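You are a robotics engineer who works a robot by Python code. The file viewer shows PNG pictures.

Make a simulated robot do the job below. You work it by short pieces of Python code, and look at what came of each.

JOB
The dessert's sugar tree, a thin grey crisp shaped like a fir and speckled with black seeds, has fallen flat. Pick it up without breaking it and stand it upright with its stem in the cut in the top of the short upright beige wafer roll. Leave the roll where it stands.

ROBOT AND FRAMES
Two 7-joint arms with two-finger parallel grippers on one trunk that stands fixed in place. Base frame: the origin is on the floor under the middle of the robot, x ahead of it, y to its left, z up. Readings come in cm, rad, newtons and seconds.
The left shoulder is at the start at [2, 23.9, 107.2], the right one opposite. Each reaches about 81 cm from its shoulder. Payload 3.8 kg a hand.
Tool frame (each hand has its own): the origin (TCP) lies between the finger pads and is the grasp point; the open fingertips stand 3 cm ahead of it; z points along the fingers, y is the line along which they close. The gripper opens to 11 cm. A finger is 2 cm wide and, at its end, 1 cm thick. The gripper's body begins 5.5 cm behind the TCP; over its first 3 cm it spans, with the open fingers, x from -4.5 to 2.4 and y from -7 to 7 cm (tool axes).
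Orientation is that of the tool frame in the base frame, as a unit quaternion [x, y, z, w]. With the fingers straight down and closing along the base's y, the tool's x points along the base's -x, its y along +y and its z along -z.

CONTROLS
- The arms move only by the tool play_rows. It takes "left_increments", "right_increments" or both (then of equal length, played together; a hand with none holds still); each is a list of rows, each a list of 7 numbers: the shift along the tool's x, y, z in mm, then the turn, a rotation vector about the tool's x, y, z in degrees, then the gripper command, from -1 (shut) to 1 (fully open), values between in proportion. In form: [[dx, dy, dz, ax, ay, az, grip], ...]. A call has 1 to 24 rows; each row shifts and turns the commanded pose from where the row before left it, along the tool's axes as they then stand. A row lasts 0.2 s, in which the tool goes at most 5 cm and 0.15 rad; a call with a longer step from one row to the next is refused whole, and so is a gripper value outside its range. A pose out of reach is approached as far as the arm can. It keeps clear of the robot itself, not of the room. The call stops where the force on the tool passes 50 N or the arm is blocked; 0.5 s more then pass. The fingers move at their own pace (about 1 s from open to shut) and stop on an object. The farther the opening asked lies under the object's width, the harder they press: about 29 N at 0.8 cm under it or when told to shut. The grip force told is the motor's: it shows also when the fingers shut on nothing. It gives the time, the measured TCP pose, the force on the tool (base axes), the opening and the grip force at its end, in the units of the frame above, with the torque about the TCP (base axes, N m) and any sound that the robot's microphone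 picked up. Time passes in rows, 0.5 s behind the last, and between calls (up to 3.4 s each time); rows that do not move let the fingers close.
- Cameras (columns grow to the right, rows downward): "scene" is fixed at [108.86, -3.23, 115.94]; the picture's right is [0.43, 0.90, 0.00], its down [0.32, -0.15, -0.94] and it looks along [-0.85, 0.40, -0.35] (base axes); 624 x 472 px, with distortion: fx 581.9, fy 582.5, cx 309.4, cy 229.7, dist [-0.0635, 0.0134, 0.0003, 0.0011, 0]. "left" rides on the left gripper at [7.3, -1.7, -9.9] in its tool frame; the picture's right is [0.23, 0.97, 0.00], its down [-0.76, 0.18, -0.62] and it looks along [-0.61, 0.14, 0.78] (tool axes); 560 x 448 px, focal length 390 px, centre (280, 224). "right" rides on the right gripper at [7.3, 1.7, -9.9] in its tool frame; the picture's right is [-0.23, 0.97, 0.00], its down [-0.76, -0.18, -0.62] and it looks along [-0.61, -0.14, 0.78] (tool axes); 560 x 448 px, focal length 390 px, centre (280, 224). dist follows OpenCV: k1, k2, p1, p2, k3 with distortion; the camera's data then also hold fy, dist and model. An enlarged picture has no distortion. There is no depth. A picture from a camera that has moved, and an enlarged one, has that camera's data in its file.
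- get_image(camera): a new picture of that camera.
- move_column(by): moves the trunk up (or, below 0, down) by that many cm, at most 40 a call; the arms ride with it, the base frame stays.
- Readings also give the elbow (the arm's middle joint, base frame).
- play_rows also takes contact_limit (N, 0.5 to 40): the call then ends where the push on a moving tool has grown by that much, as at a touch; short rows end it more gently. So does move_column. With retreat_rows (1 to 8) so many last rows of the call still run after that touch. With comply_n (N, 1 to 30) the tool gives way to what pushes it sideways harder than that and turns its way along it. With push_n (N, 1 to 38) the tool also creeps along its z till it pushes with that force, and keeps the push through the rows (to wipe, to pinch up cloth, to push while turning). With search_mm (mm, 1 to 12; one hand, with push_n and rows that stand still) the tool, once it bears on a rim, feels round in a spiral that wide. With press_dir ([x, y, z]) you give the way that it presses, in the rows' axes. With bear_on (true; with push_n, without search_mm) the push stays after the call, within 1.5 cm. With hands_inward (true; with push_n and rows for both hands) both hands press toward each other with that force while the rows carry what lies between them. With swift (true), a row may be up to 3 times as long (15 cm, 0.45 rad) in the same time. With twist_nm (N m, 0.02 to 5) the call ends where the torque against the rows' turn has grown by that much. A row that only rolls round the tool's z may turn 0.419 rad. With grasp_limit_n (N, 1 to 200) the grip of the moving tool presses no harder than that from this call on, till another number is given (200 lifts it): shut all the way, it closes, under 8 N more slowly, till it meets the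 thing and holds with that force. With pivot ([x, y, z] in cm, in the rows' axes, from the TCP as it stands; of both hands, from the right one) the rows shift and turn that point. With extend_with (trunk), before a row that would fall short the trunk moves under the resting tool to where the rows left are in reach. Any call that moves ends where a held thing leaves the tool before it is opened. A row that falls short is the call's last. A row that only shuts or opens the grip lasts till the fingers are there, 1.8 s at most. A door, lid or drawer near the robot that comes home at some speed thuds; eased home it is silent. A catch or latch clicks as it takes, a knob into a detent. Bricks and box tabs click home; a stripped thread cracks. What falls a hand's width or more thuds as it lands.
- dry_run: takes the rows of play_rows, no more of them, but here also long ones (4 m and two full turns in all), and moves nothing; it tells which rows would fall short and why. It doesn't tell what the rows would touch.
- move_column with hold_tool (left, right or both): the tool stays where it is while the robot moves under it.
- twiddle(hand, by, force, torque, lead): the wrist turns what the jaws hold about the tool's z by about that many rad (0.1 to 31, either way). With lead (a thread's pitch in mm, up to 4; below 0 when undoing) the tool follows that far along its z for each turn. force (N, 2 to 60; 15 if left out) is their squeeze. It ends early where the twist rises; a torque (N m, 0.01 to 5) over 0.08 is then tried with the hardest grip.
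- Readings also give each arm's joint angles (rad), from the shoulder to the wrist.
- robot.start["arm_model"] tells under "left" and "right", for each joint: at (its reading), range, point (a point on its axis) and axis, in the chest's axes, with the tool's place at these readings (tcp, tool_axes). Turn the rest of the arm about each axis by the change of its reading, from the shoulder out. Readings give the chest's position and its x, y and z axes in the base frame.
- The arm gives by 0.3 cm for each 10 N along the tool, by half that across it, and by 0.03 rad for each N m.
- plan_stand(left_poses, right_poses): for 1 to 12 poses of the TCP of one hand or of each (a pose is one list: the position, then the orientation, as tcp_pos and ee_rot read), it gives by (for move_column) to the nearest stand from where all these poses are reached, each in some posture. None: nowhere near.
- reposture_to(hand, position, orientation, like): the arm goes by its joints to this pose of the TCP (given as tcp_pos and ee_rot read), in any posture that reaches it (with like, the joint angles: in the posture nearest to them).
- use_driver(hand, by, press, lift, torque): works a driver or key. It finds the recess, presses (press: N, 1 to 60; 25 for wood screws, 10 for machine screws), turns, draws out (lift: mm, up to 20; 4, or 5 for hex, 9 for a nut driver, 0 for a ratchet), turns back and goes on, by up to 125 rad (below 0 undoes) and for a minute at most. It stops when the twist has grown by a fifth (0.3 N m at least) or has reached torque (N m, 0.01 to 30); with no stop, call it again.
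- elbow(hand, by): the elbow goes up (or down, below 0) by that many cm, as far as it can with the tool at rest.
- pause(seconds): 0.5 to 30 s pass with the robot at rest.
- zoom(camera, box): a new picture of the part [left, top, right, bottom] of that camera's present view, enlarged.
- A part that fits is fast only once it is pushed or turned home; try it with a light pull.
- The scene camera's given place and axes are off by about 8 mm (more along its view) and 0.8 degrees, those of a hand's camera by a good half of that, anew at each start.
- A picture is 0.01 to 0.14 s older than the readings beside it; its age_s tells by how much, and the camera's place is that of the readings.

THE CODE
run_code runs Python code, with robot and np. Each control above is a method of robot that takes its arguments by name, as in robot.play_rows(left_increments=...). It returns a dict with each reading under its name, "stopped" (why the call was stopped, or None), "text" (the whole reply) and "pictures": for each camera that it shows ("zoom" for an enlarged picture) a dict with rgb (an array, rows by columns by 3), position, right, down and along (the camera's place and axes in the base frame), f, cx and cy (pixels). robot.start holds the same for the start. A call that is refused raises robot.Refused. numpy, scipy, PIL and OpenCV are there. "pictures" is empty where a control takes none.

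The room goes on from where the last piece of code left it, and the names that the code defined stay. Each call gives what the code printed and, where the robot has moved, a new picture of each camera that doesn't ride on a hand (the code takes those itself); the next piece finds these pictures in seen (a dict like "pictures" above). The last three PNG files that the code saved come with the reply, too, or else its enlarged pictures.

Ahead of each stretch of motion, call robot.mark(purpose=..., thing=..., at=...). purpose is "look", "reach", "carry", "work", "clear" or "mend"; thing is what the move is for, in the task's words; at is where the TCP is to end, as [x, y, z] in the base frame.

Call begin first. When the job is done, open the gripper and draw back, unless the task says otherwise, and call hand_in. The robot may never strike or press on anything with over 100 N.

Request:
begin()

```text
The code runs in /workdir/runs/start0.
t: 0.0
left_tcp_pos: [27.38, 40.25, 99.1]
left_ee_rot: [-0.001, 1.0, 0.0, 0.0]
left_wrist_force: [-0.8, -0.7, -0.7]
left_wrist_torque: [-0.03, 0.01, 0.01]
left_finger_gap: 11.0
left_grasp_force: 0.1
left_joint angles: [0.012, 1.52, 0.419, 2.251, 1.812, -1.936, 0.716]
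left_elbow: [4.61, 55.9, 107.08]
right_tcp_pos: [42.0, 2.61, 107.57]
right_ee_rot: [0.0, 1.0, 0.0, 0.0]
right_wrist_force: [1.1, -0.5, 0.7]
right_wrist_torque: [-0.03, -0.01, 0.0]
right_finger_gap: 11.01
right_grasp_force: 0.0
right_joint angles: [1.787, 0.077, -1.236, 1.367, -1.419, 1.953, -1.785]
right_elbow: [33.33, -23.55, 114.97]
trunk travel left (down, up): [-16.9, 40.1]
chest position: [0.1, 0.01, 107.12]
chest axes: [[1.0, 0.0, 0.0], [0.0, 1.0, 0.0], [0.0, 0.0, 1.0]]
at 0 s; pictures: scene
```

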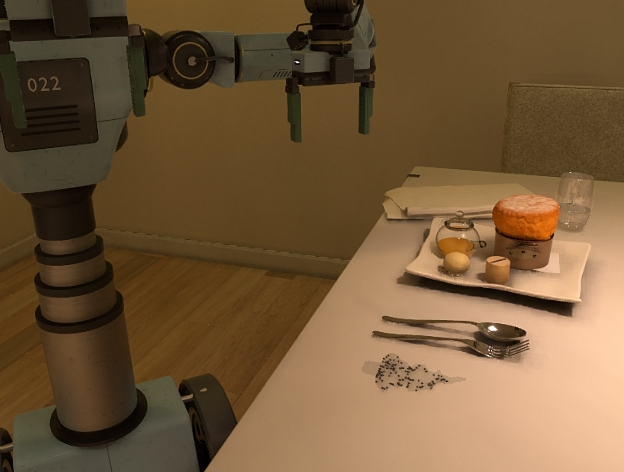

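```python
from PIL import Image
def save(p,name):
    Image.fromarray(p['rgb']).save(name)
print(robot.start.keys())
print(robot.start['arm_model'])
a=robot.zoom(camera='scene',box=[350,325,480,425]); za=a['pictures']['zoom']; save(za,'z1.png')
b=robot.zoom(camera='scene',box=[460,230,540,295]); zb=b['pictures']['zoom']; save(zb,'z2.png')
print({k:v for k,v in za.items() if k!='rgb'}, za['rgb'].shape)
print({k:v for k,v in zb.items() if k!='rgb'}, zb['rgb'].shape)
l=robot.get_image(camera='left')['pictures']['left']; r=robot.get_image(camera='right')['pictures']['right']
Image.fromarray(np.hstack([l['rgb'],r['rgb']])).save('h.png')
print({k:v for k,v in l.items() if k!='rgb'})
print({k:v for k,v in r.items() if k!='rgb'})
```

```text
dict_keys(['stopped', 'text', 't', 'left_tcp_pos', 'left_ee_rot', 'left_wrist_force', 'left_wrist_torque', 'left_finger_gap', 'left_grasp_force', 'left_joint angles', 'left_elbow', 'right_tcp_pos', 'right_ee_rot', 'right_wrist_force', 'right_wrist_torque', 'right_finger_gap', 'right_grasp_force', 'right_joint angles', 'right_elbow', 'trunk travel left (down, up)', 'chest position', 'chest axes', 'pictures', 'arm_model'])
{'left': {'at': [0.01257, 1.51983, 0.41905, 2.25235, 1.81235, -1.93557, 0.71628], 'range': [[-1.15192, 2.96706], [-0.40143, 2.56563], [-2.56563, 2.56563], [0.03491, 2.51327], [-2.86234, 2.86234], [-2.00713, 2.00713], [-3.00197, 3.00197]], 'point': [[2.0, 16.98, 0.0], [2.0, 23.88, 0.0], [2.01, 33.54, -0.49], [4.71, 56.14, -0.41], [13.12, 52.64, 3.65], [27.38, 40.23, 10.87], [27.38, 40.23, 5.37]], 'axis': [[0.0, -1.0, 0.0], [0.9999, 0.0, 0.0126], [-0.0006, -0.9987, 0.0509], [0.4183, -0.0465, -0.9071], [-0.705, 0.6131, -0.3565], [-0.6561, -0.7546, -0.0001], [0.0002, -0.0003, 1.0]], 'slides': [False, False, False, False, False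, False, False], 'tcp': [27.38, 40.23, -8.13], 'tool_axes': [[-1.0, -0.0006, 0.0002], [-0.0006, 1.0, 0.0003], [-0.0002, 0.0003, -1.0]]}, 'right': {'at': [1.78687, 0.07679, -1.23534, 1.36712, -1.41808, 1.95337, -1.78495], 'range': [[-1.15192, 2.96706], [-0.40143, 2.56563], [-2.56563, 2.56563], [0.03491, 2.51327], [-2.86234, 2.86234], [-2.00713, 2.00713], [-3.00197, 3.00197]], 'point': [[2.0, -16.98, 0.0], [2.0, -23.88, 0.0], [11.42, -24.62, 2.07], [33.4, -23.57, 7.89], [38.1, -15.72, 11.86], [42.09, 2.62, 19.41], [42.09, 2.62, 13.91]], 'axis': [[0.0, -1.0, 0.0], [0.2143, 0.0, -0.9768], [0.9739, -0.0767, 0.2137], [-0.227, -0.3282, 0.9169], [0.1971, 0.9065, 0.3733], [-0.9772, 0.2125, 0.0], [0.0, 0.0, -1.0]], 'slides': [False, False, False, False, False, False, False], 'tcp': [42.09, 2.62, 0.41], 'tool_axes': [[-1.0, 0.0, 0.0], [0.0, 1.0, 0.0], [0.0, 0.0, -1.0]]}}
{'position': array([108.86,  -3.23, 115.94]), 'right': array([0.4277, 0.9039, 0.    ]), 'down': array([ 0.3201, -0.1514, -0.9352]), 'along': array([-0.8454,  0.4   , -0.3541]), 'f': 2689.1, 'cx': -180.4, 'cy': -440.8, 'age_s': 0.018} (471, 624, 3)
{'position': array([108.86,  -3.23, 115.94]), 'right': array([0.4277, 0.9039, 0.    ]), 'down': array([ 0.3201, -0.1514, -0.9352]), 'along': array([-0.8454,  0.4   , -0.3541]), 'f': 4181.1, 'cx': -1067.0, 'cy': -1.9, 'age_s': 0.018} (471, 624, 3)
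{'position': array([ 20.01,  38.41, 108.89]), 'right': array([-2.290e-01,  9.734e-01, -3.000e-04]), 'down': array([0.7623, 0.1795, 0.6218]), 'along': array([ 0.6054,  0.1422, -0.7831]), 'f': 389.9, 'cx': 280.0, 'cy': 224.0, 'age_s': 0.04}
{'position': array([ 34.59,   4.32, 117.49]), 'right': array([ 0.2278,  0.9738, -0.0014]), 'down': array([ 0.7614, -0.1773,  0.6235]), 'along': array([ 0.6069, -0.1431, -0.7818]), 'f': 389.9, 'cx': 280.0, 'cy': 224.0, 'age_s': 0.019}
at 0 s; pictures: z1.png, z2.png, h.png
```

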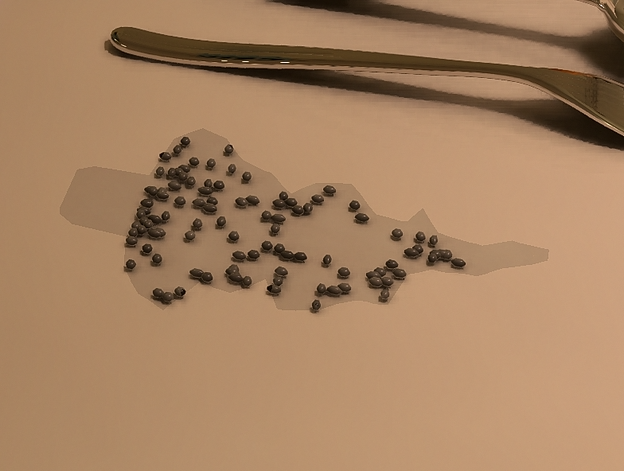

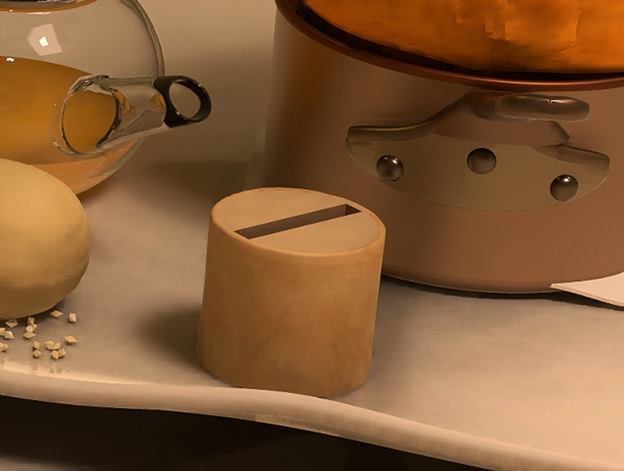

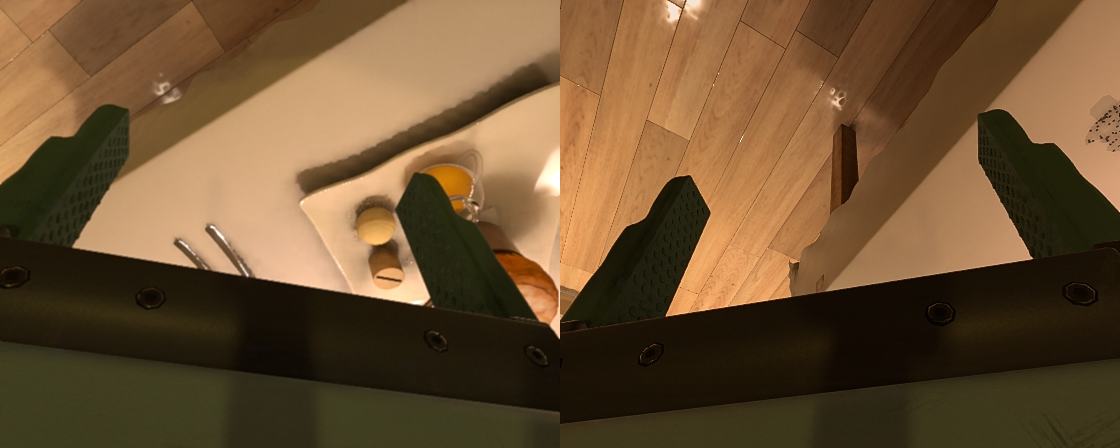

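```python
zl=robot.zoom(camera='left',box=[350,235,425,295])['pictures']['zoom']; save(zl,'z1.png')
zr=robot.zoom(camera='right',box=[470,85,560,165])['pictures']['zoom']; save(zr,'z2.png')
zs=robot.zoom(camera='scene',box=[190,150,624,472])['pictures']['zoom']; save(zs,'z3.png')
for z in (zl,zr,zs): print({k:v for k,v in z.items() if k!='rgb'}, z['rgb'].shape)
```

```text
{'position': array([ 20.01,  38.41, 108.89]), 'right': array([-2.290e-01,  9.734e-01, -3.000e-04]), 'down': array([0.7623, 0.1795, 0.6218]), 'along': array([ 0.6054,  0.1422, -0.7831]), 'f': 2911.0, 'cx': -522.7, 'cy': -82.1, 'age_s': 0.04} (448, 560, 3)
{'position': array([ 34.59,   4.32, 117.49]), 'right': array([ 0.2278,  0.9738, -0.0014]), 'down': array([ 0.7614, -0.1773,  0.6235]), 'along': array([ 0.6069, -0.1431, -0.7818]), 'f': 2183.3, 'cx': -1008.0, 'cy': 778.4, 'age_s': 0.019} (448, 560, 3)
{'position': array([108.86,  -3.23, 115.94]), 'right': array([0.4277, 0.9039, 0.    ]), 'down': array([ 0.3201, -0.1514, -0.9352]), 'along': array([-0.8454,  0.4   , -0.3541]), 'f': 817.9, 'cx': 170.2, 'cy': 119.0, 'age_s': 0.018} (471, 624, 3)
at 0 s; pictures: z1.png, z2.png, z3.png
```

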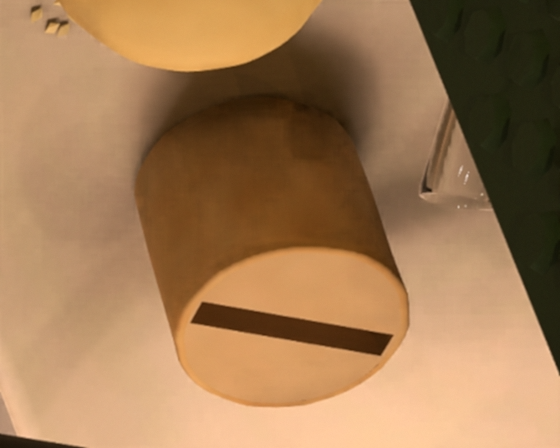

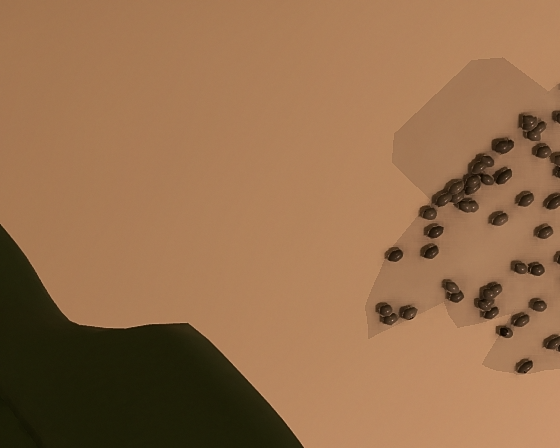

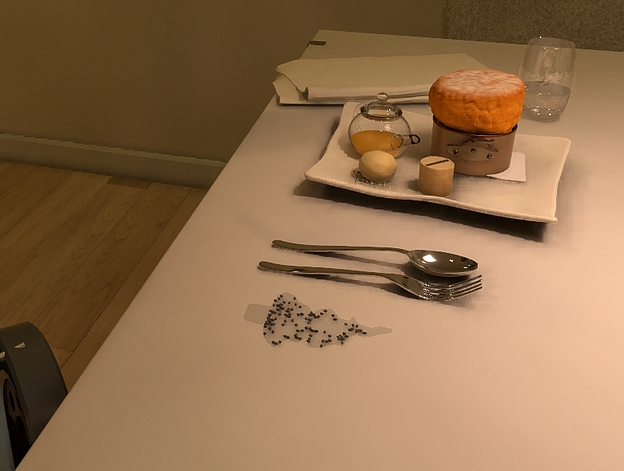

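```python
def ray(p,u,v):
    d=np.array(p['along'])+np.array(p['right'])*(u-p['cx'])/p['f']+np.array(p['down'])*(v-p['cy'])/p['f']
    return np.array(p['position'],float), d/np.linalg.norm(d)
def tri(*rs):
    A=np.zeros((3,3));b=np.zeros(3)
    for o,d in rs:
        M=np.eye(3)-np.outer(d,d);A+=M;b+=M@o
    x=np.linalg.solve(A,b)
    return x,[round(float(np.linalg.norm(np.cross(x-o,d))),2) for o,d in rs]
def onz(p,u,v,z):
    o,d=ray(p,u,v); return o+d*(z-o[2])/d[2]
def proj(p,X):
    d=np.array(X)-p['position']; w=d@p['along']
    return np.array([p['cx']+p['f']*(d@p['right'])/w,p['cy']+p['f']*(d@p['down'])/w])
np.set_printoptions(precision=2,suppress=True)
print('slot')
for s,l_ in [((234,231),(202,302)),((248,239),(191,322)),((347,204),(393,335)),((361,211),(381,355))]:
    print(tri(ray(zb,*s),ray(zl,*l_)))
print('tree')
for s,r_ in [((130,265),(394,254)),((180,292),(408,313)),((316,305),(524,366)),((163,310),(369,338)),((60,213),(393,160)),((78,169),(473,60)),((95,167),(503,58)),((157,259),(430,251))]:
    print(tri(ray(za,*s),ray(zr,*r_)))
```

```text
slot
(array([47.39, 55.87, 79.76]), [0.46, 0.46])
(array([47.82, 55.88, 79.75]), [0.46, 0.46])
(array([47.44, 58.89, 79.78]), [0.52, 0.52])
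(array([47.86, 58.89, 79.78]), [0.52, 0.52])
tree
(array([60.51, 28.24, 75.18]), [0.09, 0.09])
(array([62.01, 28.76, 75.18]), [0.1, 0.1])
(array([63.92, 31.44, 75.19]), [0.15, 0.15])
(array([62.43, 28.02, 75.18]), [0.08, 0.08])
(array([58.13, 27.64, 75.49]), [0.02, 0.02])
(array([56.45, 29.06, 75.32]), [0.14, 0.14])
(array([56.53, 29.58, 75.32]), [0.1, 0.1])
(array([60.6 , 28.96, 75.19]), [0.11, 0.11])
at 0 s; pictures: none, as the robot has not moved
```

```python
import cv2
def topmap(p,z,x0,x1,y0,y1,s):
    # image: columns = x, rows = -y
    xs=np.arange(x0,x1,1/s); ys=np.arange(y1,y0,-1/s)
    X,Y=np.meshgrid(xs,ys); P=np.stack([X,Y,np.full_like(X,z)],-1)-p['position']
    w=P@p['along']; u=p['cx']+p['f']*(P@p['right'])/w; v=p['cy']+p['f']*(P@p['down'])/w
    im=cv2.remap(p['rgb'],u.astype(np.float32),v.astype(np.float32),cv2.INTER_CUBIC)
    return im
def grid(im,x0,x1,y0,y1,s,step):
    im=im.copy()
    ov=im.copy()
    for x in np.arange(np.ceil(x0/step)*step,x1,step):
        cv2.line(ov,(int((x-x0)*s),0),(int((x-x0)*s),im.shape[0]),(0,255,255),1); cv2.putText(im,'%g'%x,(int((x-x0)*s)+2,12),0,0.4,(255,255,255),1);cv2.putText(ov,'%g'%x,(int((x-x0)*s)+2,12),0,0.4,(255,255,255),1)
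    for y in np.arange(np.ceil(y0/step)*step,y1,step):
        cv2.line(ov,(0,int((y1-y)*s)),(im.shape[1],int((y1-y)*s)),(0,255,255),1); cv2.putText(im,'%g'%y,(2,int((y1-y)*s)-2),0,0.4,(255,255,255),1);cv2.putText(ov,'%g'%y,(2,int((y1-y)*s)-2),0,0.4,(255,255,255),1)
    return cv2.addWeighted(im,0.75,ov,0.25,0)
B=(20,100,0,80,11)
Image.fromarray(grid(topmap(zs,75.1,*B),*B,5)).save('z1.png')
B=(53,73,23,43,44)
Image.fromarray(grid(topmap(za,75.1,*B),*B,1)).save('z2.png')
B=(20,100,-20,80,9)
Image.fromarray(np.hstack([grid(topmap(l,75.1,*B),*B,5),grid(topmap(r,75.1,*B),*B,5)])).save('z3.png')
```

```text
at 0 s; pictures: z1.png, z2.png, z3.png
```

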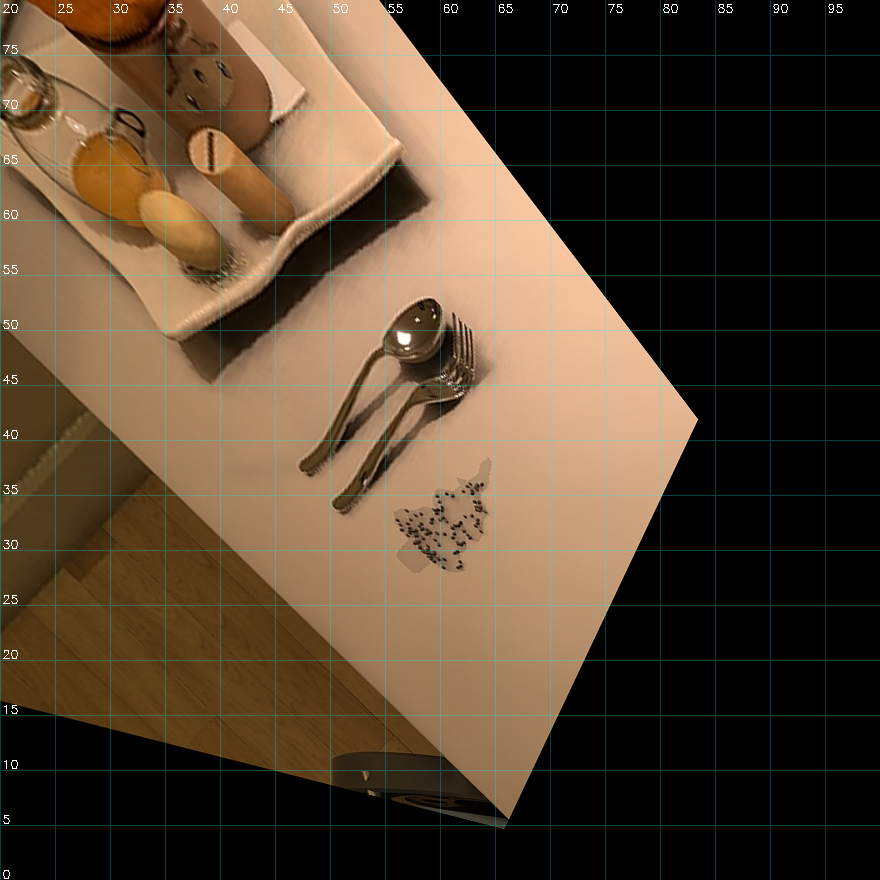

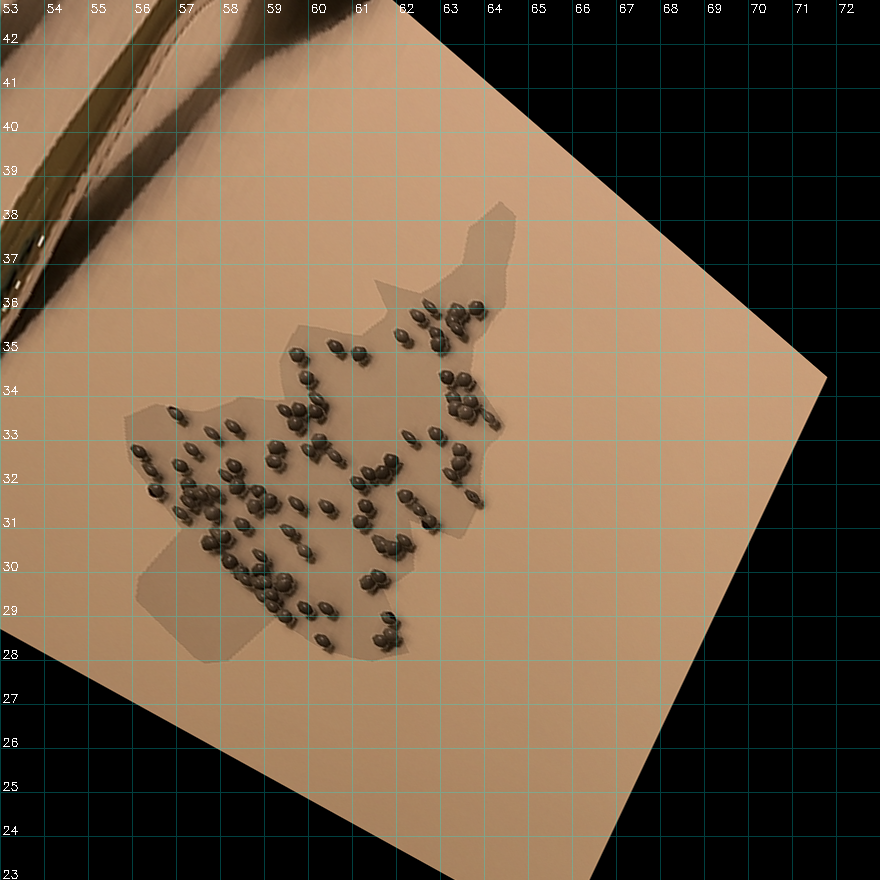

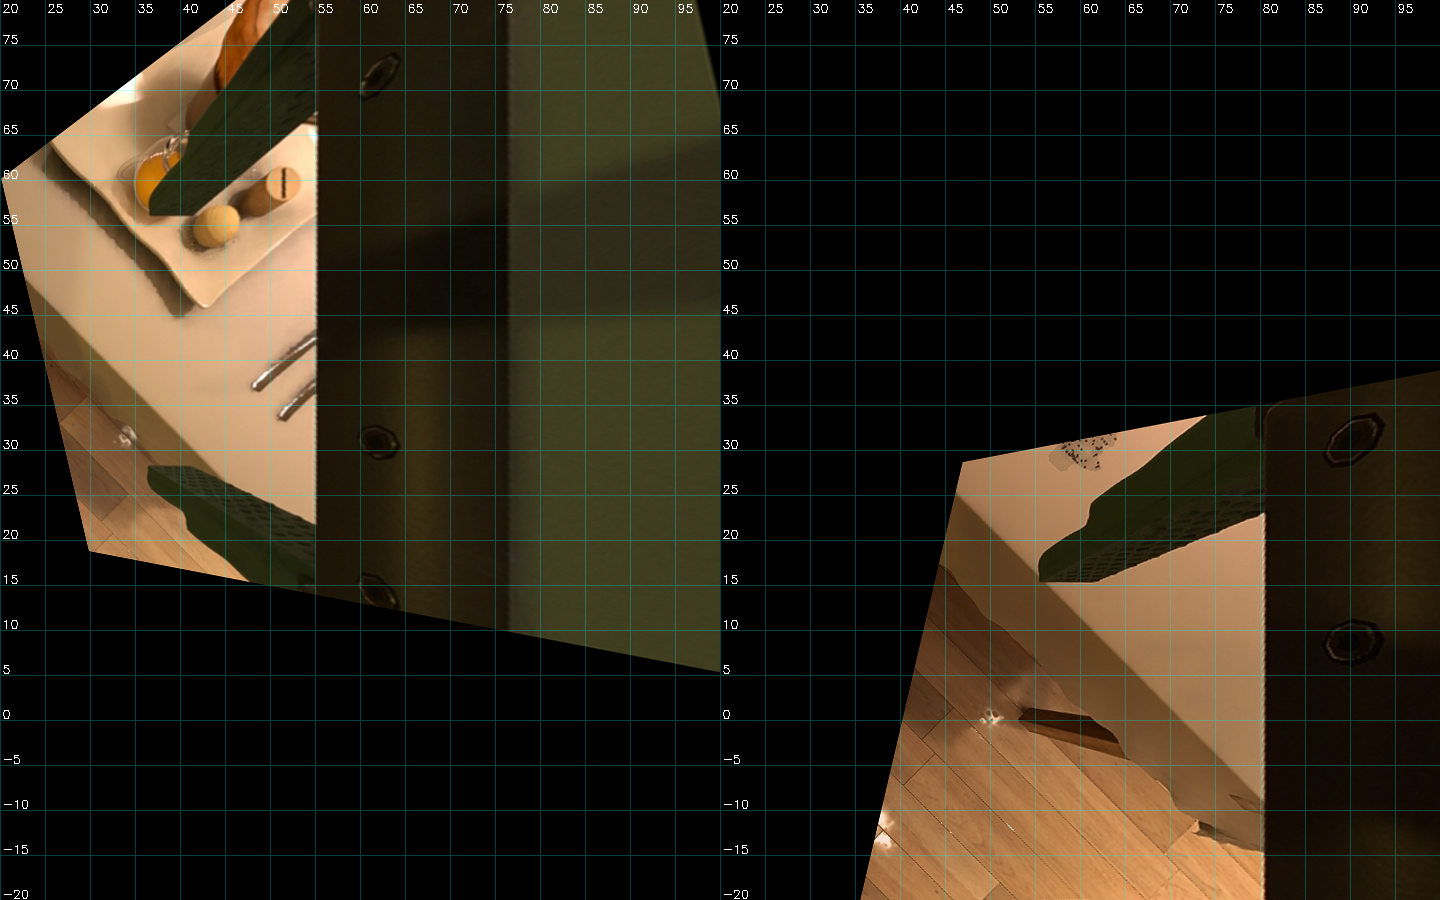

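```python
def Z(cam,box): return robot.zoom(camera=cam,box=box)['pictures']['zoom']
s1=Z('scene',[356,348,416,393]); s2=Z('scene',[410,355,470,400])
Image.fromarray(np.hstack([s1['rgb'],s2['rgb']])).save('z1.png')
f1=Z('scene',[275,70,385,153]); f2=Z('scene',[0,20,170,148])
def bright(im,g=0.55): return (255*(im/255.)**g).astype(np.uint8)
Image.fromarray(bright(np.hstack([f1['rgb'],f2['rgb']]))).save('z2.png')
f3=Z('left',[0,90,200,250]); f4=Z('left',[360,160,560,320])
Image.fromarray(bright(np.hstack([f3['rgb'],f4['rgb']]))).save('z3.png')
```

```text
at 0 s; pictures: z1.png, z2.png, z3.png
```

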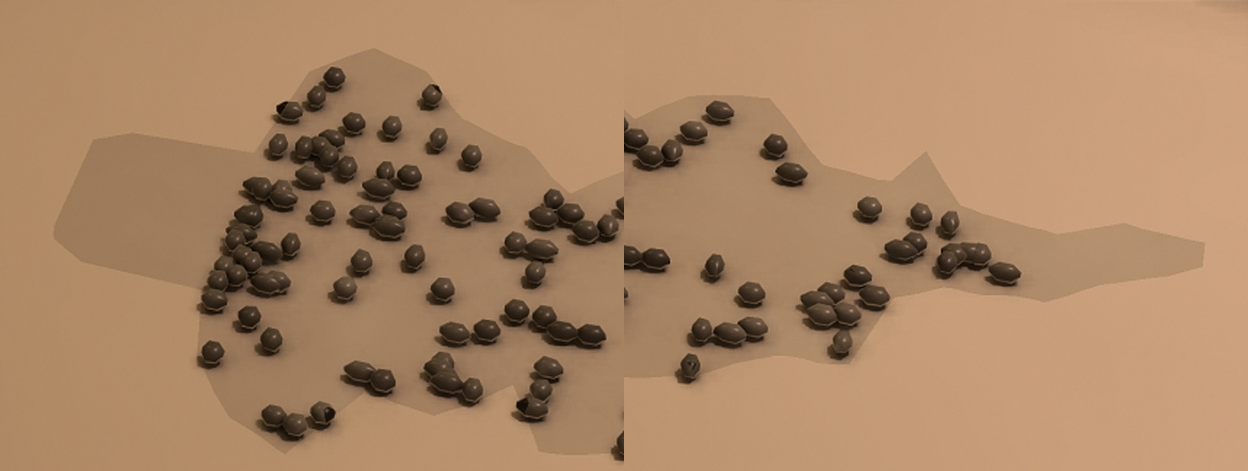

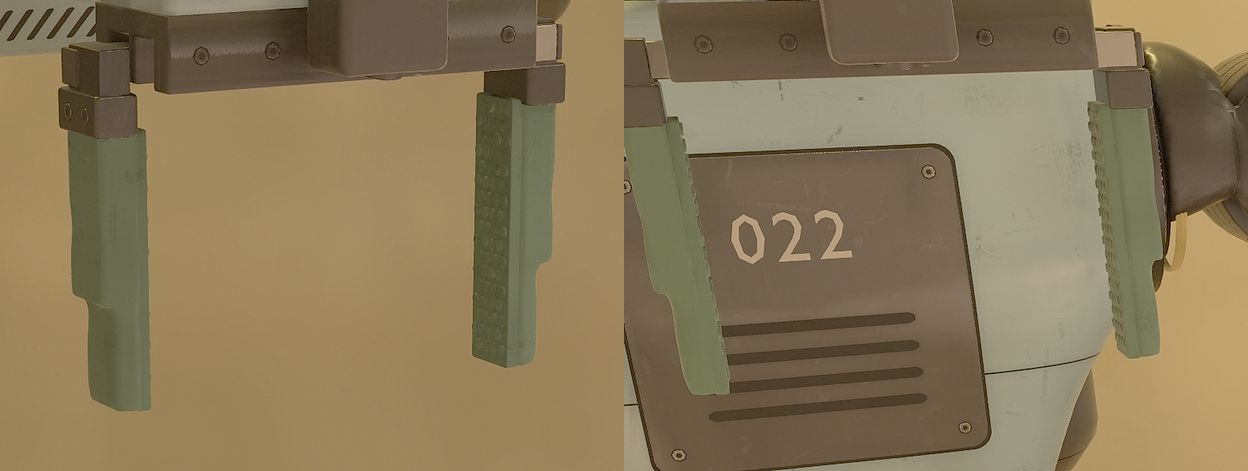

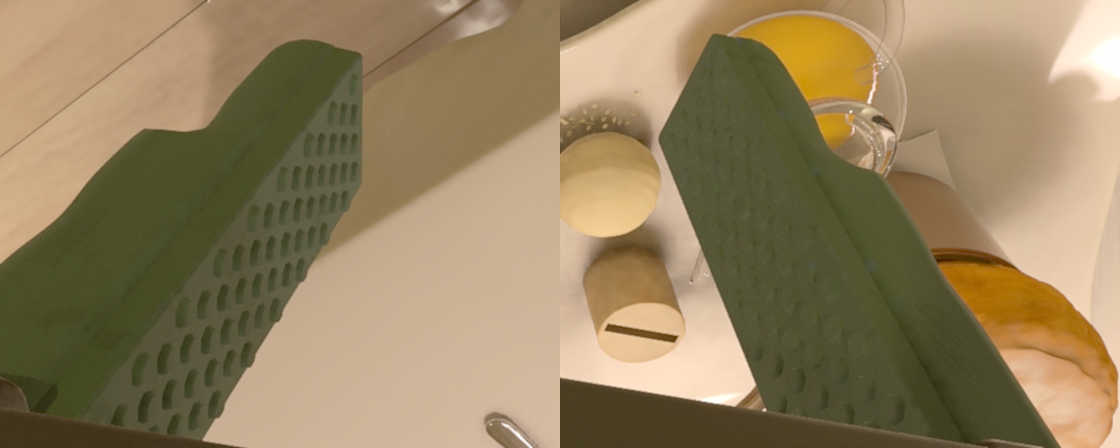

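```python
from scipy.spatial.transform import Rotation as Rt, Slerp
from scipy.optimize import least_squares
px=[(135,600),(138,577),(182,529),(150,490),(128,455),(124,417),(156,404),(200,411),(243,397),(282,400),(280,365),(298,325),(360,335),(387,316),(375,281),(420,293),(463,265),(468,228),(500,202),(516,215),(506,305),(476,337),(472,375),(503,424),(484,447),(483,500),(462,539),(411,521),(414,570),(385,597),(409,652),(370,661),(322,654),(275,622),(228,660),(203,663)]
O=np.array([(53+u/44,43-v/44) for u,v in px])
def centroid(O):
    x,y=O.T; x1,y1=np.roll(x,-1),np.roll(y,-1); c=x*y1-x1*y; A=c.sum()/2
    return np.array([((x+x1)*c).sum(),((y+y1)*c).sum()])/(6*A),abs(A)
C,A=centroid(O); print(C,A)
stem=(O[0]+O[-1])/2; print('stem end',stem,'end dir',np.degrees(np.arctan2(*(O[0]-O[-1])[::-1])),'sides',np.degrees(np.arctan2(*(O[2]-O[1])[::-1])),np.degrees(np.arctan2(*(O[-3]-O[-2])[::-1])))
ang=np.radians(46); ax=np.array([np.cos(ang),np.sin(ang)]); lat=np.array([-ax[1],ax[0]])
print(np.c_[(O-stem)@ax,(O-stem)@lat].round(2).tolist()); print('C',(C-stem)@ax,(C-stem)@lat)
M=robot.start['arm_model']['left']
def fk(q,chest=np.array([0.1,0,107.12])):
    R=np.eye(3);t=np.zeros(3);pts=[]
    for i in range(7):
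        p=np.array(M['point'][i]);a=np.array(M['axis'][i]);a=a/np.linalg.norm(a)
        pts.append(R@p+t+chest)
        Ri=Rt.from_rotvec(a*(q[i]-M['at'][i])).as_matrix()
        t=t+R@(p-Ri@p);R=R@Ri
    return R@np.array(M['tcp'])+t+chest,R@np.array(M['tool_axes']).T,np.array(pts)
def Rdown(ydeg):
    y=np.array([np.cos(np.radians(ydeg)),np.sin(np.radians(ydeg)),0]);z=np.array([0,0,-1.])
    return Rt.from_matrix(np.c_[np.cross(y,z),y,z])
def Rhor(psi,yup):
    z=np.array([np.cos(np.radians(psi)),np.sin(np.radians(psi)),0]);y=np.array([0,0,1.*yup])
    return Rt.from_matrix(np.c_[np.cross(y,z),y,z])
def rows_from(p0,R0,poses):
    rows=[];p=np.array(p0,float);R=R0
    for P,Q,g in poses:
        rows.append([*map(float,R.inv().apply(np.array(P)-p)*10),*map(float,np.degrees((R.inv()*Q).as_rotvec())),float(g)])
        p=np.array(P,float);R=Q
    return rows
st=robot.start
def cur(): return np.array(st['left_tcp_pos'],float),Rt.from_quat(st['left_ee_rot'])
def G(gap): return gap/5.5-1
for yup in (1,-1):
    seq=[([59.2,30.9,86],Rdown(139),1),([59.2,30.9,78.1],Rdown(139),1),([57,27,78.1],Rdown(45),1),([54,22,78.1],Rdown(-52),1),([53,21,83],Rdown(-52),1),([43,12,77],Rhor(38,yup),1),([48.5,17,75.2],Rhor(38,yup),1),([48,17,88],Rhor(38,yup),1),([47.6,50,96],Rdown(0 if yup>0 else 180),1),([47.6,57.4,89],Rdown(0 if yup>0 else 180),1)]
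    print(robot.dry_run(left_increments=rows_from(*cur(),seq))['text'])
```

```text
[60.44 32.28] 49.537190082644884
stem end [56.84 28.65] end dir 137.1858008067755 sides 47.48955292199893 38.955907837758836
[[-0.02, 1.05], [0.4, 1.37], [1.88, 1.41], [2.01, 2.54], [2.24, 3.46], [2.8, 4.12], [3.51, 3.8], [4.09, 2.97], [5.0, 2.49], [5.57, 1.81], [6.11, 2.39], [7.05, 2.73], [7.86, 1.56], [8.6, 1.42], [8.98, 2.17], [9.5, 1.24], [10.63, 0.98], [11.32, 1.48], [12.25, 1.37], [12.29, 0.9], [10.66, -0.35], [9.66, -0.37], [8.98, -0.9], [8.67, -2.18], [7.99, -2.24], [7.11, -3.06], [6.14, -3.33], [5.63, -2.21], [4.87, -3.03], [3.97, -2.99], [3.45, -4.25], [2.69, -3.75], [2.05, -2.86], [1.83, -1.58], [0.47, -1.41], [0.02, -1.05]]
C 5.1094255742178785 -0.06714464993908414
left hand would fall short: row 1, 2, 3, 4, 5, 6, 7, 8, 9 (row 1: joint 1, 2 at its end (1 is at the shoulder); short by 4.0 cm and 0.087 rad; another posture of the arm reaches the last pose; with extend_with the robot looks for a place from which the rows are in reach)
left hand would fall short: row 1, 2, 3, 4, 5, 6, 7, 8, 9 (row 1: joint 1, 2 at its end (1 is at the shoulder); short by 4.0 cm and 0.087 rad; another posture of the arm reaches the last pose; with extend_with the robot looks for a place from which the rows are in reach)
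at 0 s; pictures: scene
```

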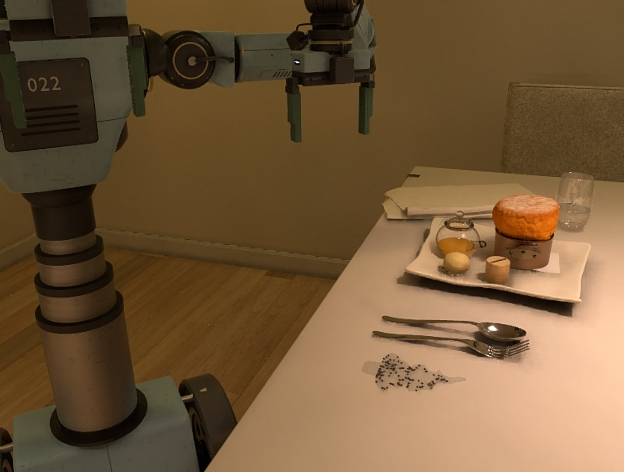

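```python
lo,hi=np.array(M['range']).T
def ik(P,Q,q0,ez=None,chest=np.array([0.1,0,107.12])):
    def f(q):
        p,R,pts=fk(q,chest)
        e=[*(p-P),*(30*(Rt.from_matrix(R)*Q.inv()).as_rotvec()),*(0.02*(q-q0))]
        if ez is not None:e.append(0.1*(pts[3][2]-ez))
        return e
    s=least_squares(f,np.clip(q0,lo+.031,hi-.031),bounds=(lo+.03,hi-.03)); p,R,pts=fk(s.x,chest)
    return s.x,np.linalg.norm(s.fun[:6]),pts
q0=np.array(st['left_joint angles'])
for ezs in ([102,98,98,98,100,90,88,95,105,103],[97,93,92,90,93,82,80,88,100,98]):
  for yup in (1,-1):
    seq=[([59.2,30.9,86],Rdown(139),1),([59.2,30.9,78.1],Rdown(139),1),([57,27,78.1],Rdown(45),1),([54,22,78.1],Rdown(-52),1),([53,21,83],Rdown(-52),1),([43,12,77],Rhor(38,yup),1),([48.5,17,75.2],Rhor(38,yup),1),([48,17,88],Rhor(38,yup),1),([47.6,50,96],Rdown(0 if yup>0 else 180),1),([47.6,57.4,89],Rdown(0 if yup>0 else 180),1)]
    q=np.array([1.3,.4,1.3,.8,1.6,-1.6,1.]);print('yup',yup)
    for (P,Q,g),ez in zip(seq,ezs):
        q,e,pts=ik(np.array(P),Q,q,ez);print(q,round(e,2),pts[3],pts[5])
print(robot.plan_stand(left_poses=[[*P,*Q.as_quat()] for P,Q,g in seq])['text'])
for z in (86,82,80):
    print(robot.dry_run(left_increments=rows_from(*cur(),[([59.2,30.9,z],Rdown(139),1)]))['text'])
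print(robot.dry_run(left_increments=rows_from(*cur(),[([40,33,88],Rdown(110),1),([59.2,30.9,84],Rdown(139),1)]))['text'])
```

```text
yup 1
[ 1.35  0.56 -1.16  0.97  1.25 -1.7   1.21] 0.0 [ 30.46  38.63 101.99] [ 59.19  30.9  105.  ]
[ 1.21  0.52 -1.12  0.9   1.16 -1.58  1.17] 0.0 [30.03 37.47 98.  ] [59.19 30.9  97.1 ]
[ 1.21  0.56 -1.22  1.1   1.23 -1.57 -0.29] 0.0 [29.45 38.61 98.  ] [57.   27.01 97.1 ]
[ 1.22  0.57 -1.29  1.3   1.27 -1.57 -1.78] 0.0 [29.32 38.85 98.  ] [54.  22.  97.1]
[ 1.29  0.59 -1.27  1.4   1.31 -1.66 -1.71] 0.0 [ 29.57  39.47 100.  ] [ 53.  21. 102.]
[ 0.54  0.24 -1.36  1.66 -0.99 -1.98  0.02] 0.08 [19.01 28.7  79.93] [28.06  0.35 77.  ]
[ 0.82  0.34 -1.62  1.55 -0.6  -1.98  0.31] 0.04 [24.81 32.   85.53] [33.54  5.33 75.21]
[ 0.74  0.39 -1.26  1.9  -0.81 -1.98 -0.18] 0.12 [23.67 33.61 85.02] [33.08  5.38 88.  ]
[ 1.35  1.08 -0.96  1.29  1.35 -1.94 -1.43] 0.0 [ 19.44  51.14 104.99] [ 47.6  50.  115. ]
[ 1.23  1.09 -0.94  1.06  1.27 -1.77 -1.68] 0.0 [ 18.75  51.34 103.  ] [ 47.6  57.4 108. ]
yup -1
[ 1.35  0.56 -1.16  0.97  1.25 -1.7   1.21] 0.0 [ 30.46  38.63 101.99] [ 59.19  30.9  105.  ]
[ 1.21  0.52 -1.12  0.9   1.16 -1.58  1.17] 0.0 [30.03 37.47 98.  ] [59.19 30.9  97.1 ]
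[ 1.21  0.56 -1.22  1.1   1.23 -1.57 -0.29] 0.0 [29.45 38.61 98.  ] [57.   27.01 97.1 ]
[ 1.22  0.57 -1.29  1.3   1.27 -1.57 -1.78] 0.0 [29.32 38.85 98.  ] [54.  22.  97.1]
[ 1.29  0.59 -1.27  1.4   1.31 -1.66 -1.71] 0.0 [ 29.57  39.47 100.  ] [ 53.  21. 102.]
[ 0.61  0.26 -1.46  1.6  -0.89 -1.98 -2.97] 2.6 [20.63 29.27 81.12] [28.85  1.11 75.28]
[ 0.82  0.34 -1.62  1.55 -0.6  -1.98 -2.83] 0.04 [24.82 31.99 85.53] [33.55  5.32 75.2 ]
[ 1.01  0.49 -1.58  1.86 -0.51 -1.98 -2.97] 4.49 [27.32 36.54 91.25] [34.69  7.96 86.39]
[ 2.28  0.95 -2.54  2.19  1.14 -1.2  -2.97] 28.02 [ 18.96  49.17 118.27] [ 35.3   28.44 104.22]
[ 1.91  1.12 -2.54  1.87  0.65 -0.84 -2.97] 29.77 [ 17.68  52.12 109.99] [37.29 39.41 91.33]
yup 1
[ 1.15  0.41 -0.6   0.97  0.76 -1.91  1.08] 0.0 [30.7  35.18 97.  ] [ 59.19  30.9  105.  ]
[ 1.01  0.34 -0.48  0.9   0.59 -1.79  0.99] 0.0 [29.67 33.31 93.  ] [59.19 30.9  97.1 ]
[ 0.97  0.4  -0.65  1.1   0.76 -1.81 -0.45] 0.0 [28.58 34.77 92.  ] [57.   27.01 97.1 ]
[ 0.9   0.38 -0.67  1.3   0.78 -1.88 -1.98] 0.0 [27.6  34.12 90.  ] [54.  22.  97.1]
[ 1.01  0.44 -0.78  1.4   0.95 -1.94 -1.85] 0.0 [28.66 35.85 93.  ] [ 53.  21. 102.]
[ 0.53  0.24 -1.36  1.66 -0.99 -1.98  0.01] 0.02 [18.95 28.66 79.89] [28.03  0.31 77.  ]
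[ 0.51  0.3  -1.2   1.55 -0.98 -1.75  0.08] 0.0 [18.43 30.67 80.  ] [33.52  5.31 75.2 ]
[ 0.74  0.39 -1.25  1.9  -0.81 -1.98 -0.19] 0.04 [23.6  33.54 84.92] [33.04  5.33 88.  ]
[ 1.28  1.05 -0.85  1.3   1.29 -1.98 -1.44] 0.05 [ 19.8   50.8  103.93] [ 47.58  50.   114.96]
[ 0.98  0.91 -0.33  1.06  0.84 -1.98 -1.81] 0.0 [20.77 48.73 98.05] [ 47.6  57.4 108. ]
yup -1
[ 1.15  0.41 -0.6   0.97  0.76 -1.91  1.08] 0.0 [30.7  35.18 97.  ] [ 59.19  30.9  105.  ]
[ 1.01  0.34 -0.48  0.9   0.59 -1.79  0.99] 0.0 [29.67 33.31 93.  ] [59.19 30.9  97.1 ]
[ 0.97  0.4  -0.65  1.1   0.76 -1.81 -0.45] 0.0 [28.58 34.77 92.  ] [57.   27.01 97.1 ]
[ 0.9   0.38 -0.67  1.3   0.78 -1.88 -1.98] 0.0 [27.6  34.12 90.  ] [54.  22.  97.1]
[ 1.01  0.44 -0.78  1.4   0.95 -1.94 -1.85] 0.0 [28.66 35.85 93.  ] [ 53.  21. 102.]
[ 0.61  0.26 -1.45  1.6  -0.89 -1.98 -2.97] 2.6 [20.58 29.23 81.08] [28.82  1.08 75.25]
[ 0.64  0.33 -1.38  1.55 -0.82 -1.86 -2.97] 0.03 [21.28 31.66 82.22] [33.53  5.3  75.17]
[ 1.01  0.49 -1.57  1.86 -0.51 -1.98 -2.97] 4.49 [27.27 36.5  91.14] [34.67  7.93 86.32]
[ 2.27  0.95 -2.54  2.19  1.14 -1.19 -2.97] 28.02 [ 18.95  49.19 118.24] [ 35.3   28.46 104.2 ]
[ 1.9   1.12 -2.54  1.86  0.63 -0.83 -2.97] 29.77 [ 17.6   52.17 109.87] [37.28 39.7  91.12]
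by: 0.0
left hand would fall short: row 1 (row 1: joint 1, 2 at its end (1 is at the shoulder); short by 4.0 cm and 0.087 rad; another posture of the arm reaches the last pose; with extend_with the robot looks for a place from which the rows are in reach)
left hand would fall short: row 1 (row 1: joint 1, 2 at its end (1 is at the shoulder); short by 5.5 cm and 0.122 rad; another posture of the arm reaches the last pose; with extend_with the robot looks for a place from which the rows are in reach)
left hand would fall short: row 1 (row 1: joint 1, 2 at its end (1 is at the shoulder); short by 6.4 cm and 0.14 rad; another posture of the arm reaches the last pose; with extend_with the robot looks for a place from which the rows are in reach)
left hand would fall short: row 2 (row 2: joint 1, 2 at its end (1 is at the shoulder); short by 4.9 cm and 0.122 rad; another posture of the arm reaches the last pose; with extend_with the robot looks for a place from which the rows are in reach)
at 0 s; pictures: scene
```

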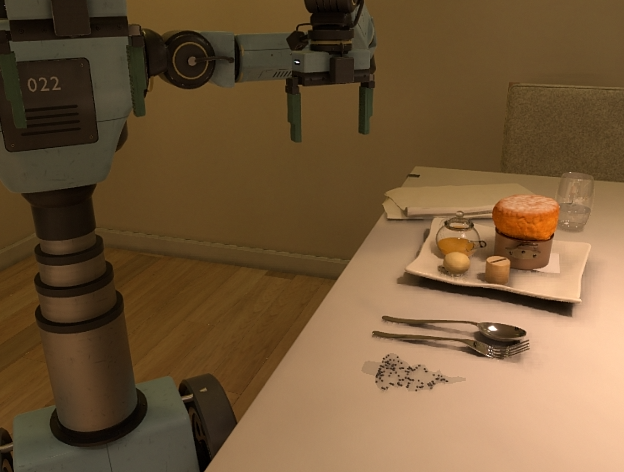

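```python
q1,e,pts=ik(np.array([59.1,30.9,85]),Rdown(138),np.array([1.35,0.56,-1.16,0.97,1.25,-1.7,1.21]),100);print(q1)
for s in np.linspace(0,1,11):
    p,R,pts=fk(q0+(q1-q0)*s);print(p,R[:,2],pts[3],pts[5])
q=q1
seq=[([59.2,30.9,78.1],Rdown(138),1),([57,27,78.1],Rdown(45),1),([54,22,78.1],Rdown(-70),1),([53,21,83],Rdown(-70),1),([42,18,77],Rhor(20,1),1),([47.5,20,75.2],Rhor(20,1),1),([47,20,88],Rhor(20,1),1),([47.6,50,96],Rdown(0),1),([47.6,57.4,89],Rdown(0),1)]
for (P,Q,g),ez in zip(seq,[97,95,94,95,85,85,88,105,103]):
    q,e,pts=ik(np.array(P),Q,q,ez);print(q,round(e,2),pts[3],pts[5])
d1=Z('scene',[420,180,590,308]); save(d1,'z1.png')
d2=Z('left',[340,150,560,326]); save(d2,'z2.png')
```

```text
[ 1.27  0.53 -1.01  0.98  1.12 -1.75  1.17]
[27.49 40.26 98.98] [-0.  0. -1.] [  4.81  56.14 106.71] [ 27.51  40.26 117.98]
[30.39 41.96 97.34] [ 0.03 -0.11 -0.99] [  5.47  55.88 103.53] [ 29.81  44.01 116.22]
[33.42 43.09 95.14] [ 0.05 -0.2  -0.98] [  6.9   55.23 100.59] [ 32.42  46.86 113.73]
[36.62 43.42 92.58] [ 0.06 -0.27 -0.96] [ 9.01 54.18 98.06] [ 35.45  48.53 110.84]
[39.97 42.86 89.93] [ 0.06 -0.32 -0.95] [11.7  52.77 96.09] [ 38.89  48.89 107.92]
[43.41 41.44 87.47] [ 0.04 -0.34 -0.94] [14.81 51.   94.81] [ 42.64  47.93 105.31]
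[46.83 39.38 85.43] [ 0.02 -0.34 -0.94] [18.16 48.9  94.31] [ 46.5   45.78 103.32]
[50.13 36.96 84.01] [-0.01 -0.3  -0.95] [21.57 46.52 94.6 ] [ 50.26  42.69 102.12]
[53.27 34.54 83.36] [-0.02 -0.23 -0.97] [24.85 43.89 95.69] [ 53.7   38.97 101.83]
[56.25 32.43 83.63] [-0.02 -0.13 -0.99] [27.82 41.05 97.52] [ 56.67  34.93 102.46]
[59.1 30.9 85. ] [ 0.  0. -1.] [ 30.33  38.04 100.  ] [ 59.09  30.9  104.  ]
[ 1.17  0.49 -1.    0.9   1.07 -1.62  1.13] 0.0 [29.92 37.   97.  ] [59.19 30.9  97.1 ]
[ 1.09  0.5  -0.94  1.1   1.02 -1.69 -0.35] 0.0 [28.98 37.25 95.  ] [57.   27.01 97.1 ]
[ 1.05  0.5  -0.99  1.3   1.05 -1.72 -2.17] 0.0 [28.49 37.29 94.  ] [54.  22.  97.1]
[ 1.09  0.5  -0.92  1.4   1.07 -1.86 -2.11] 0.0 [28.94 37.32 95.  ] [ 53.  21. 102.]
[ 0.67  0.61 -1.62  1.97 -0.86 -1.81  0.2 ] 0.0 [19.45 39.94 85.  ] [24.14 11.51 77.  ]
[ 0.66  0.61 -1.5   1.79 -0.83 -1.62  0.26] 0.0 [19.5  39.88 85.  ] [29.64 13.51 75.21]
[ 0.75  0.69 -1.33  2.15 -0.7  -1.71 -0.06] 0.0 [20.73 42.2  88.  ] [29.14 13.51 88.  ]
[ 1.35  1.08 -0.96  1.29  1.35 -1.94 -1.43] 0.0 [ 19.44  51.14 105.  ] [ 47.6  50.  115. ]
[ 1.23  1.09 -0.94  1.06  1.27 -1.77 -1.68] 0.0 [ 18.75  51.34 103.  ] [ 47.6  57.4 108. ]
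at 0 s; pictures: z1.png, z2.png
```

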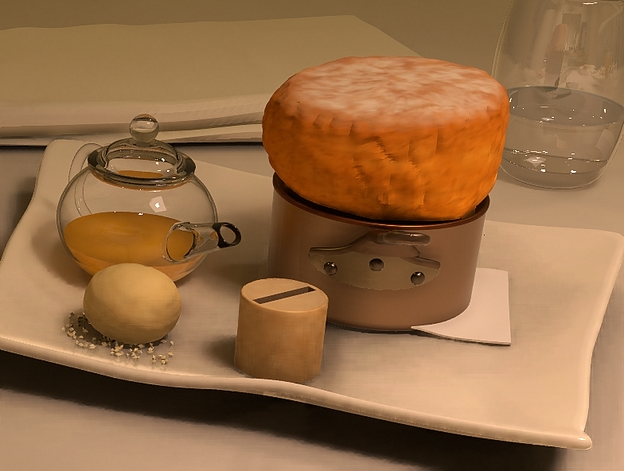

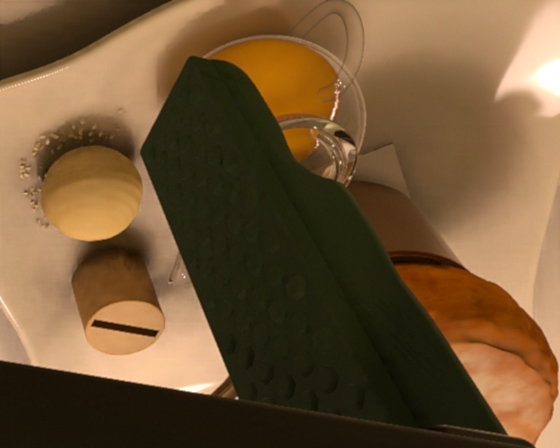

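```python
def show(s):
    global st
    st=s
    print({k:s[k] for k in s if k.startswith('left') or k in('t','stopped','chest position')})
    t=s['text']
    ex=[ln for ln in t.split('\n') if not ln.startswith(('left_','right_','chest','trunk','t:'))]
    print(ex)
robot.mark(purpose='reach',thing='sugar tree',at=[59.1,30.9,78.2])
show(robot.reposture_to(hand='left',position=[59.1,30.9,86.0],orientation=list(map(float,Rdown(138).as_quat())),like=list(map(float,q1))))
h1=robot.get_image(camera='left')['pictures']['left']; save(h1,'z1.png')
uv=np.array([proj(h1,[*o,75.1]) for o in O]);print(uv.min(0),uv.max(0))
c=(uv.min(0)+uv.max(0))/2
h1z=Z('left',[int(c[0]-125),max(0,int(c[1]-100)),int(c[0]+125),max(0,int(c[1]-100))+200]); save(h1z,'z2.png')
B=(53,73,23,43,44)
Image.fromarray(grid(topmap(h1z,75.1,*B),*B,1)).save('z3.png')
```

```text
{'stopped': None, 't': 2.8, 'left_tcp_pos': [59.07, 30.9, 86.04], 'left_ee_rot': [-0.405, 0.914, -0.001, -0.001], 'left_wrist_force': [0.0, -1.0, 1.1], 'left_wrist_torque': [0.04, -0.03, 0.02], 'left_finger_gap': 11.0, 'left_grasp_force': 0.1, 'left_joint angles': [1.265, 0.517, -0.953, 0.972, 1.084, -1.782, 1.155], 'left_elbow': [30.47, 37.58, 100.24], 'chest position': [0.1, -0.01, 107.14]}
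[]
[201.84  29.15] [355.17 227.76]
at 3 s; pictures: scene, z1.png, z2.png, z3.png
```

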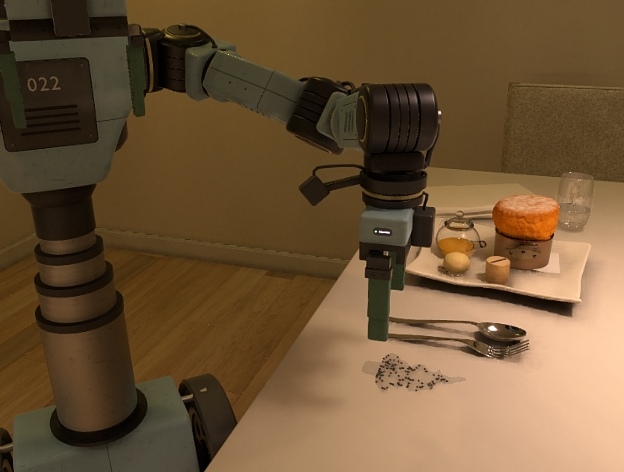

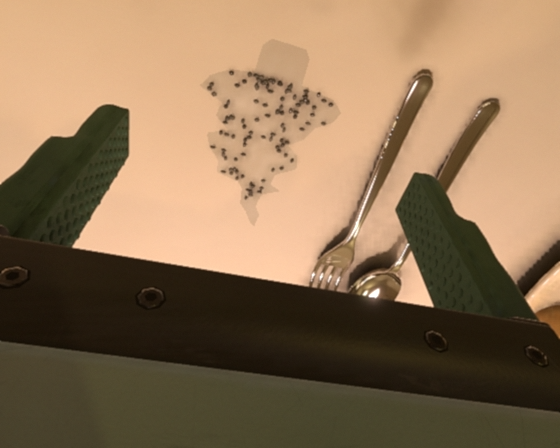

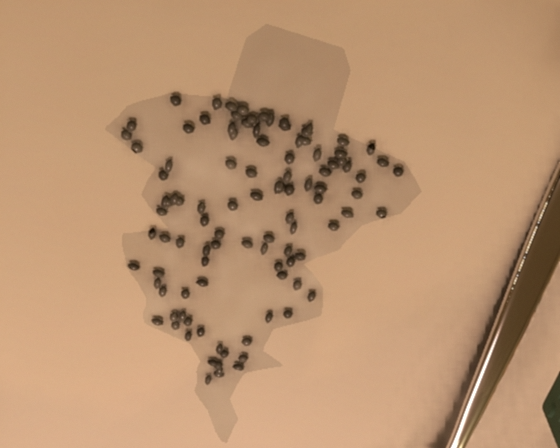

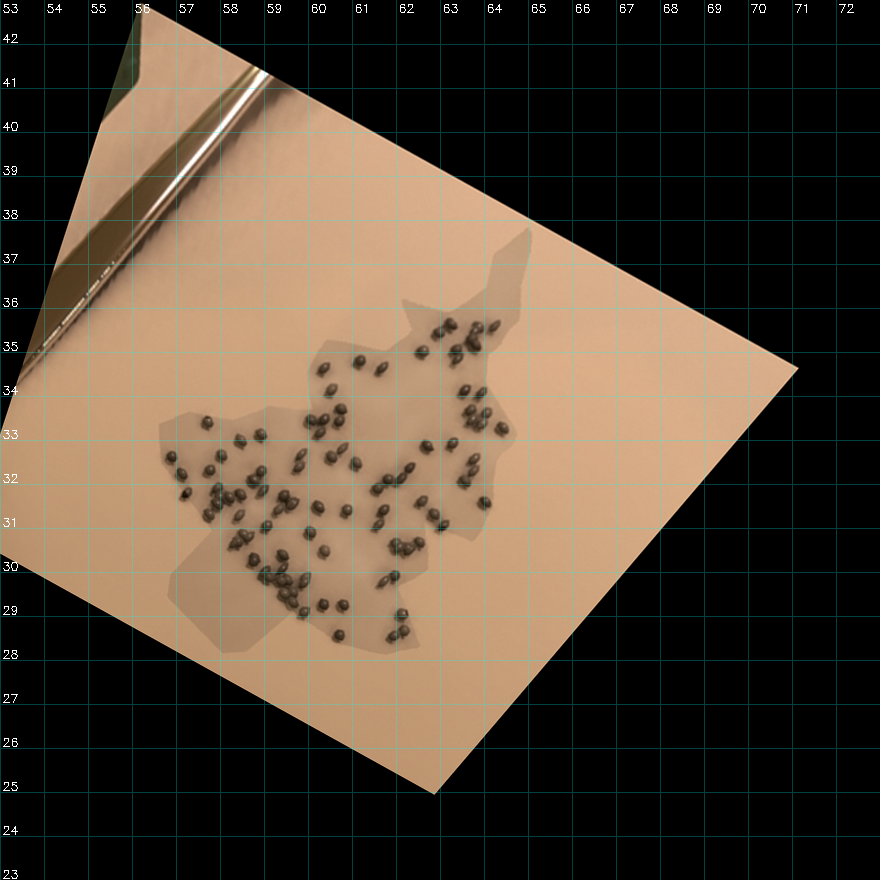

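```python
f5=Z('scene',[345,265,455,348]); Image.fromarray(bright(f5['rgb'],.7)).save('z1.png')
def blob(p,u,v,r):
    g=p['rgb'][...,0].astype(float)
    for _ in range(4):
        yy,xx=np.mgrid[:g.shape[0],:g.shape[1]]; m=(xx-u)**2+(yy-v)**2<r*r
        bg=np.percentile(g[(xx-u)**2+(yy-v)**2<4*r*r],75)
        w=m&(g<0.68*bg); w=cv2.morphologyEx(w.astype(np.uint8),cv2.MORPH_CLOSE,np.ones((3,3)))>0
        u,v=xx[w].mean(),yy[w].mean()
    return u,v
seeds=[((130,265),(176,99),(394,254)),((316,305),(134,265),(524,366)),((229,149),(381,212),None),((329,190),(311,295),None),((355,205),(288,313),None),((361,218),(269,316),None),((397,234),(247,341),None),((385,295),(157,320),None),((343,272),(185,293),None),((327,259),(202,282),None),((234,236),(233,204),(544,231)),((246,176),(333,225),None),((185,141),(398,171),None),((180,292),(137,147),(408,313))]
seedobs=[]
for a_,b_,c_ in seeds:
    o=[('scene',za,*blob(za,*a_,9)),('left',h1z,*blob(h1z,*b_,8))]
    if c_: o.append(('right',zr,*blob(zr,*c_,12)))
    seedobs.append(o); print(tri(*[ray(*x[1:]) for x in o]))
st1=st
g1=Z('left',[95,95,165,175]); g2=Z('left',[380,160,450,220])
Image.fromarray(bright(np.hstack([g1['rgb'],g2['rgb']]))).save('z2.png')
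g3=Z('left',[240,30,333,105]); save(g3,'z3.png')
```

```text
(array([60.57, 28.34, 75.16]), [0.08, 0.21, 0.18])
(array([63.93, 31.47, 75.17]), [0.1, 0.07, 0.17])
(array([57.64, 33.16, 75.56]), [0.03, 0.03])
(array([60.26, 34.47, 75.46]), [0.04, 0.04])
(array([61.09, 34.68, 75.41]), [0.06, 0.06])
(array([61.58, 34.53, 75.42]), [0.07, 0.07])
(array([62.52, 34.94, 75.37]), [0.08, 0.08])
(array([64.32, 33.23, 75.32]), [0.07, 0.07])
(array([63.2 , 32.86, 75.31]), [0.04, 0.04])
(array([62.61, 32.77, 75.32]), [0.02, 0.02])
(array([60.73, 31.23, 75.22]), [0.08, 0.14, 0.19])
(array([58.83, 32.92, 75.49]), [0.02, 0.02])
(array([56.82, 32.32, 75.54]), [0.09, 0.09])
(array([62.02, 28.81, 75.14]), [0.06, 0.2, 0.18])
at 3 s; pictures: z1.png, z2.png, z3.png
```

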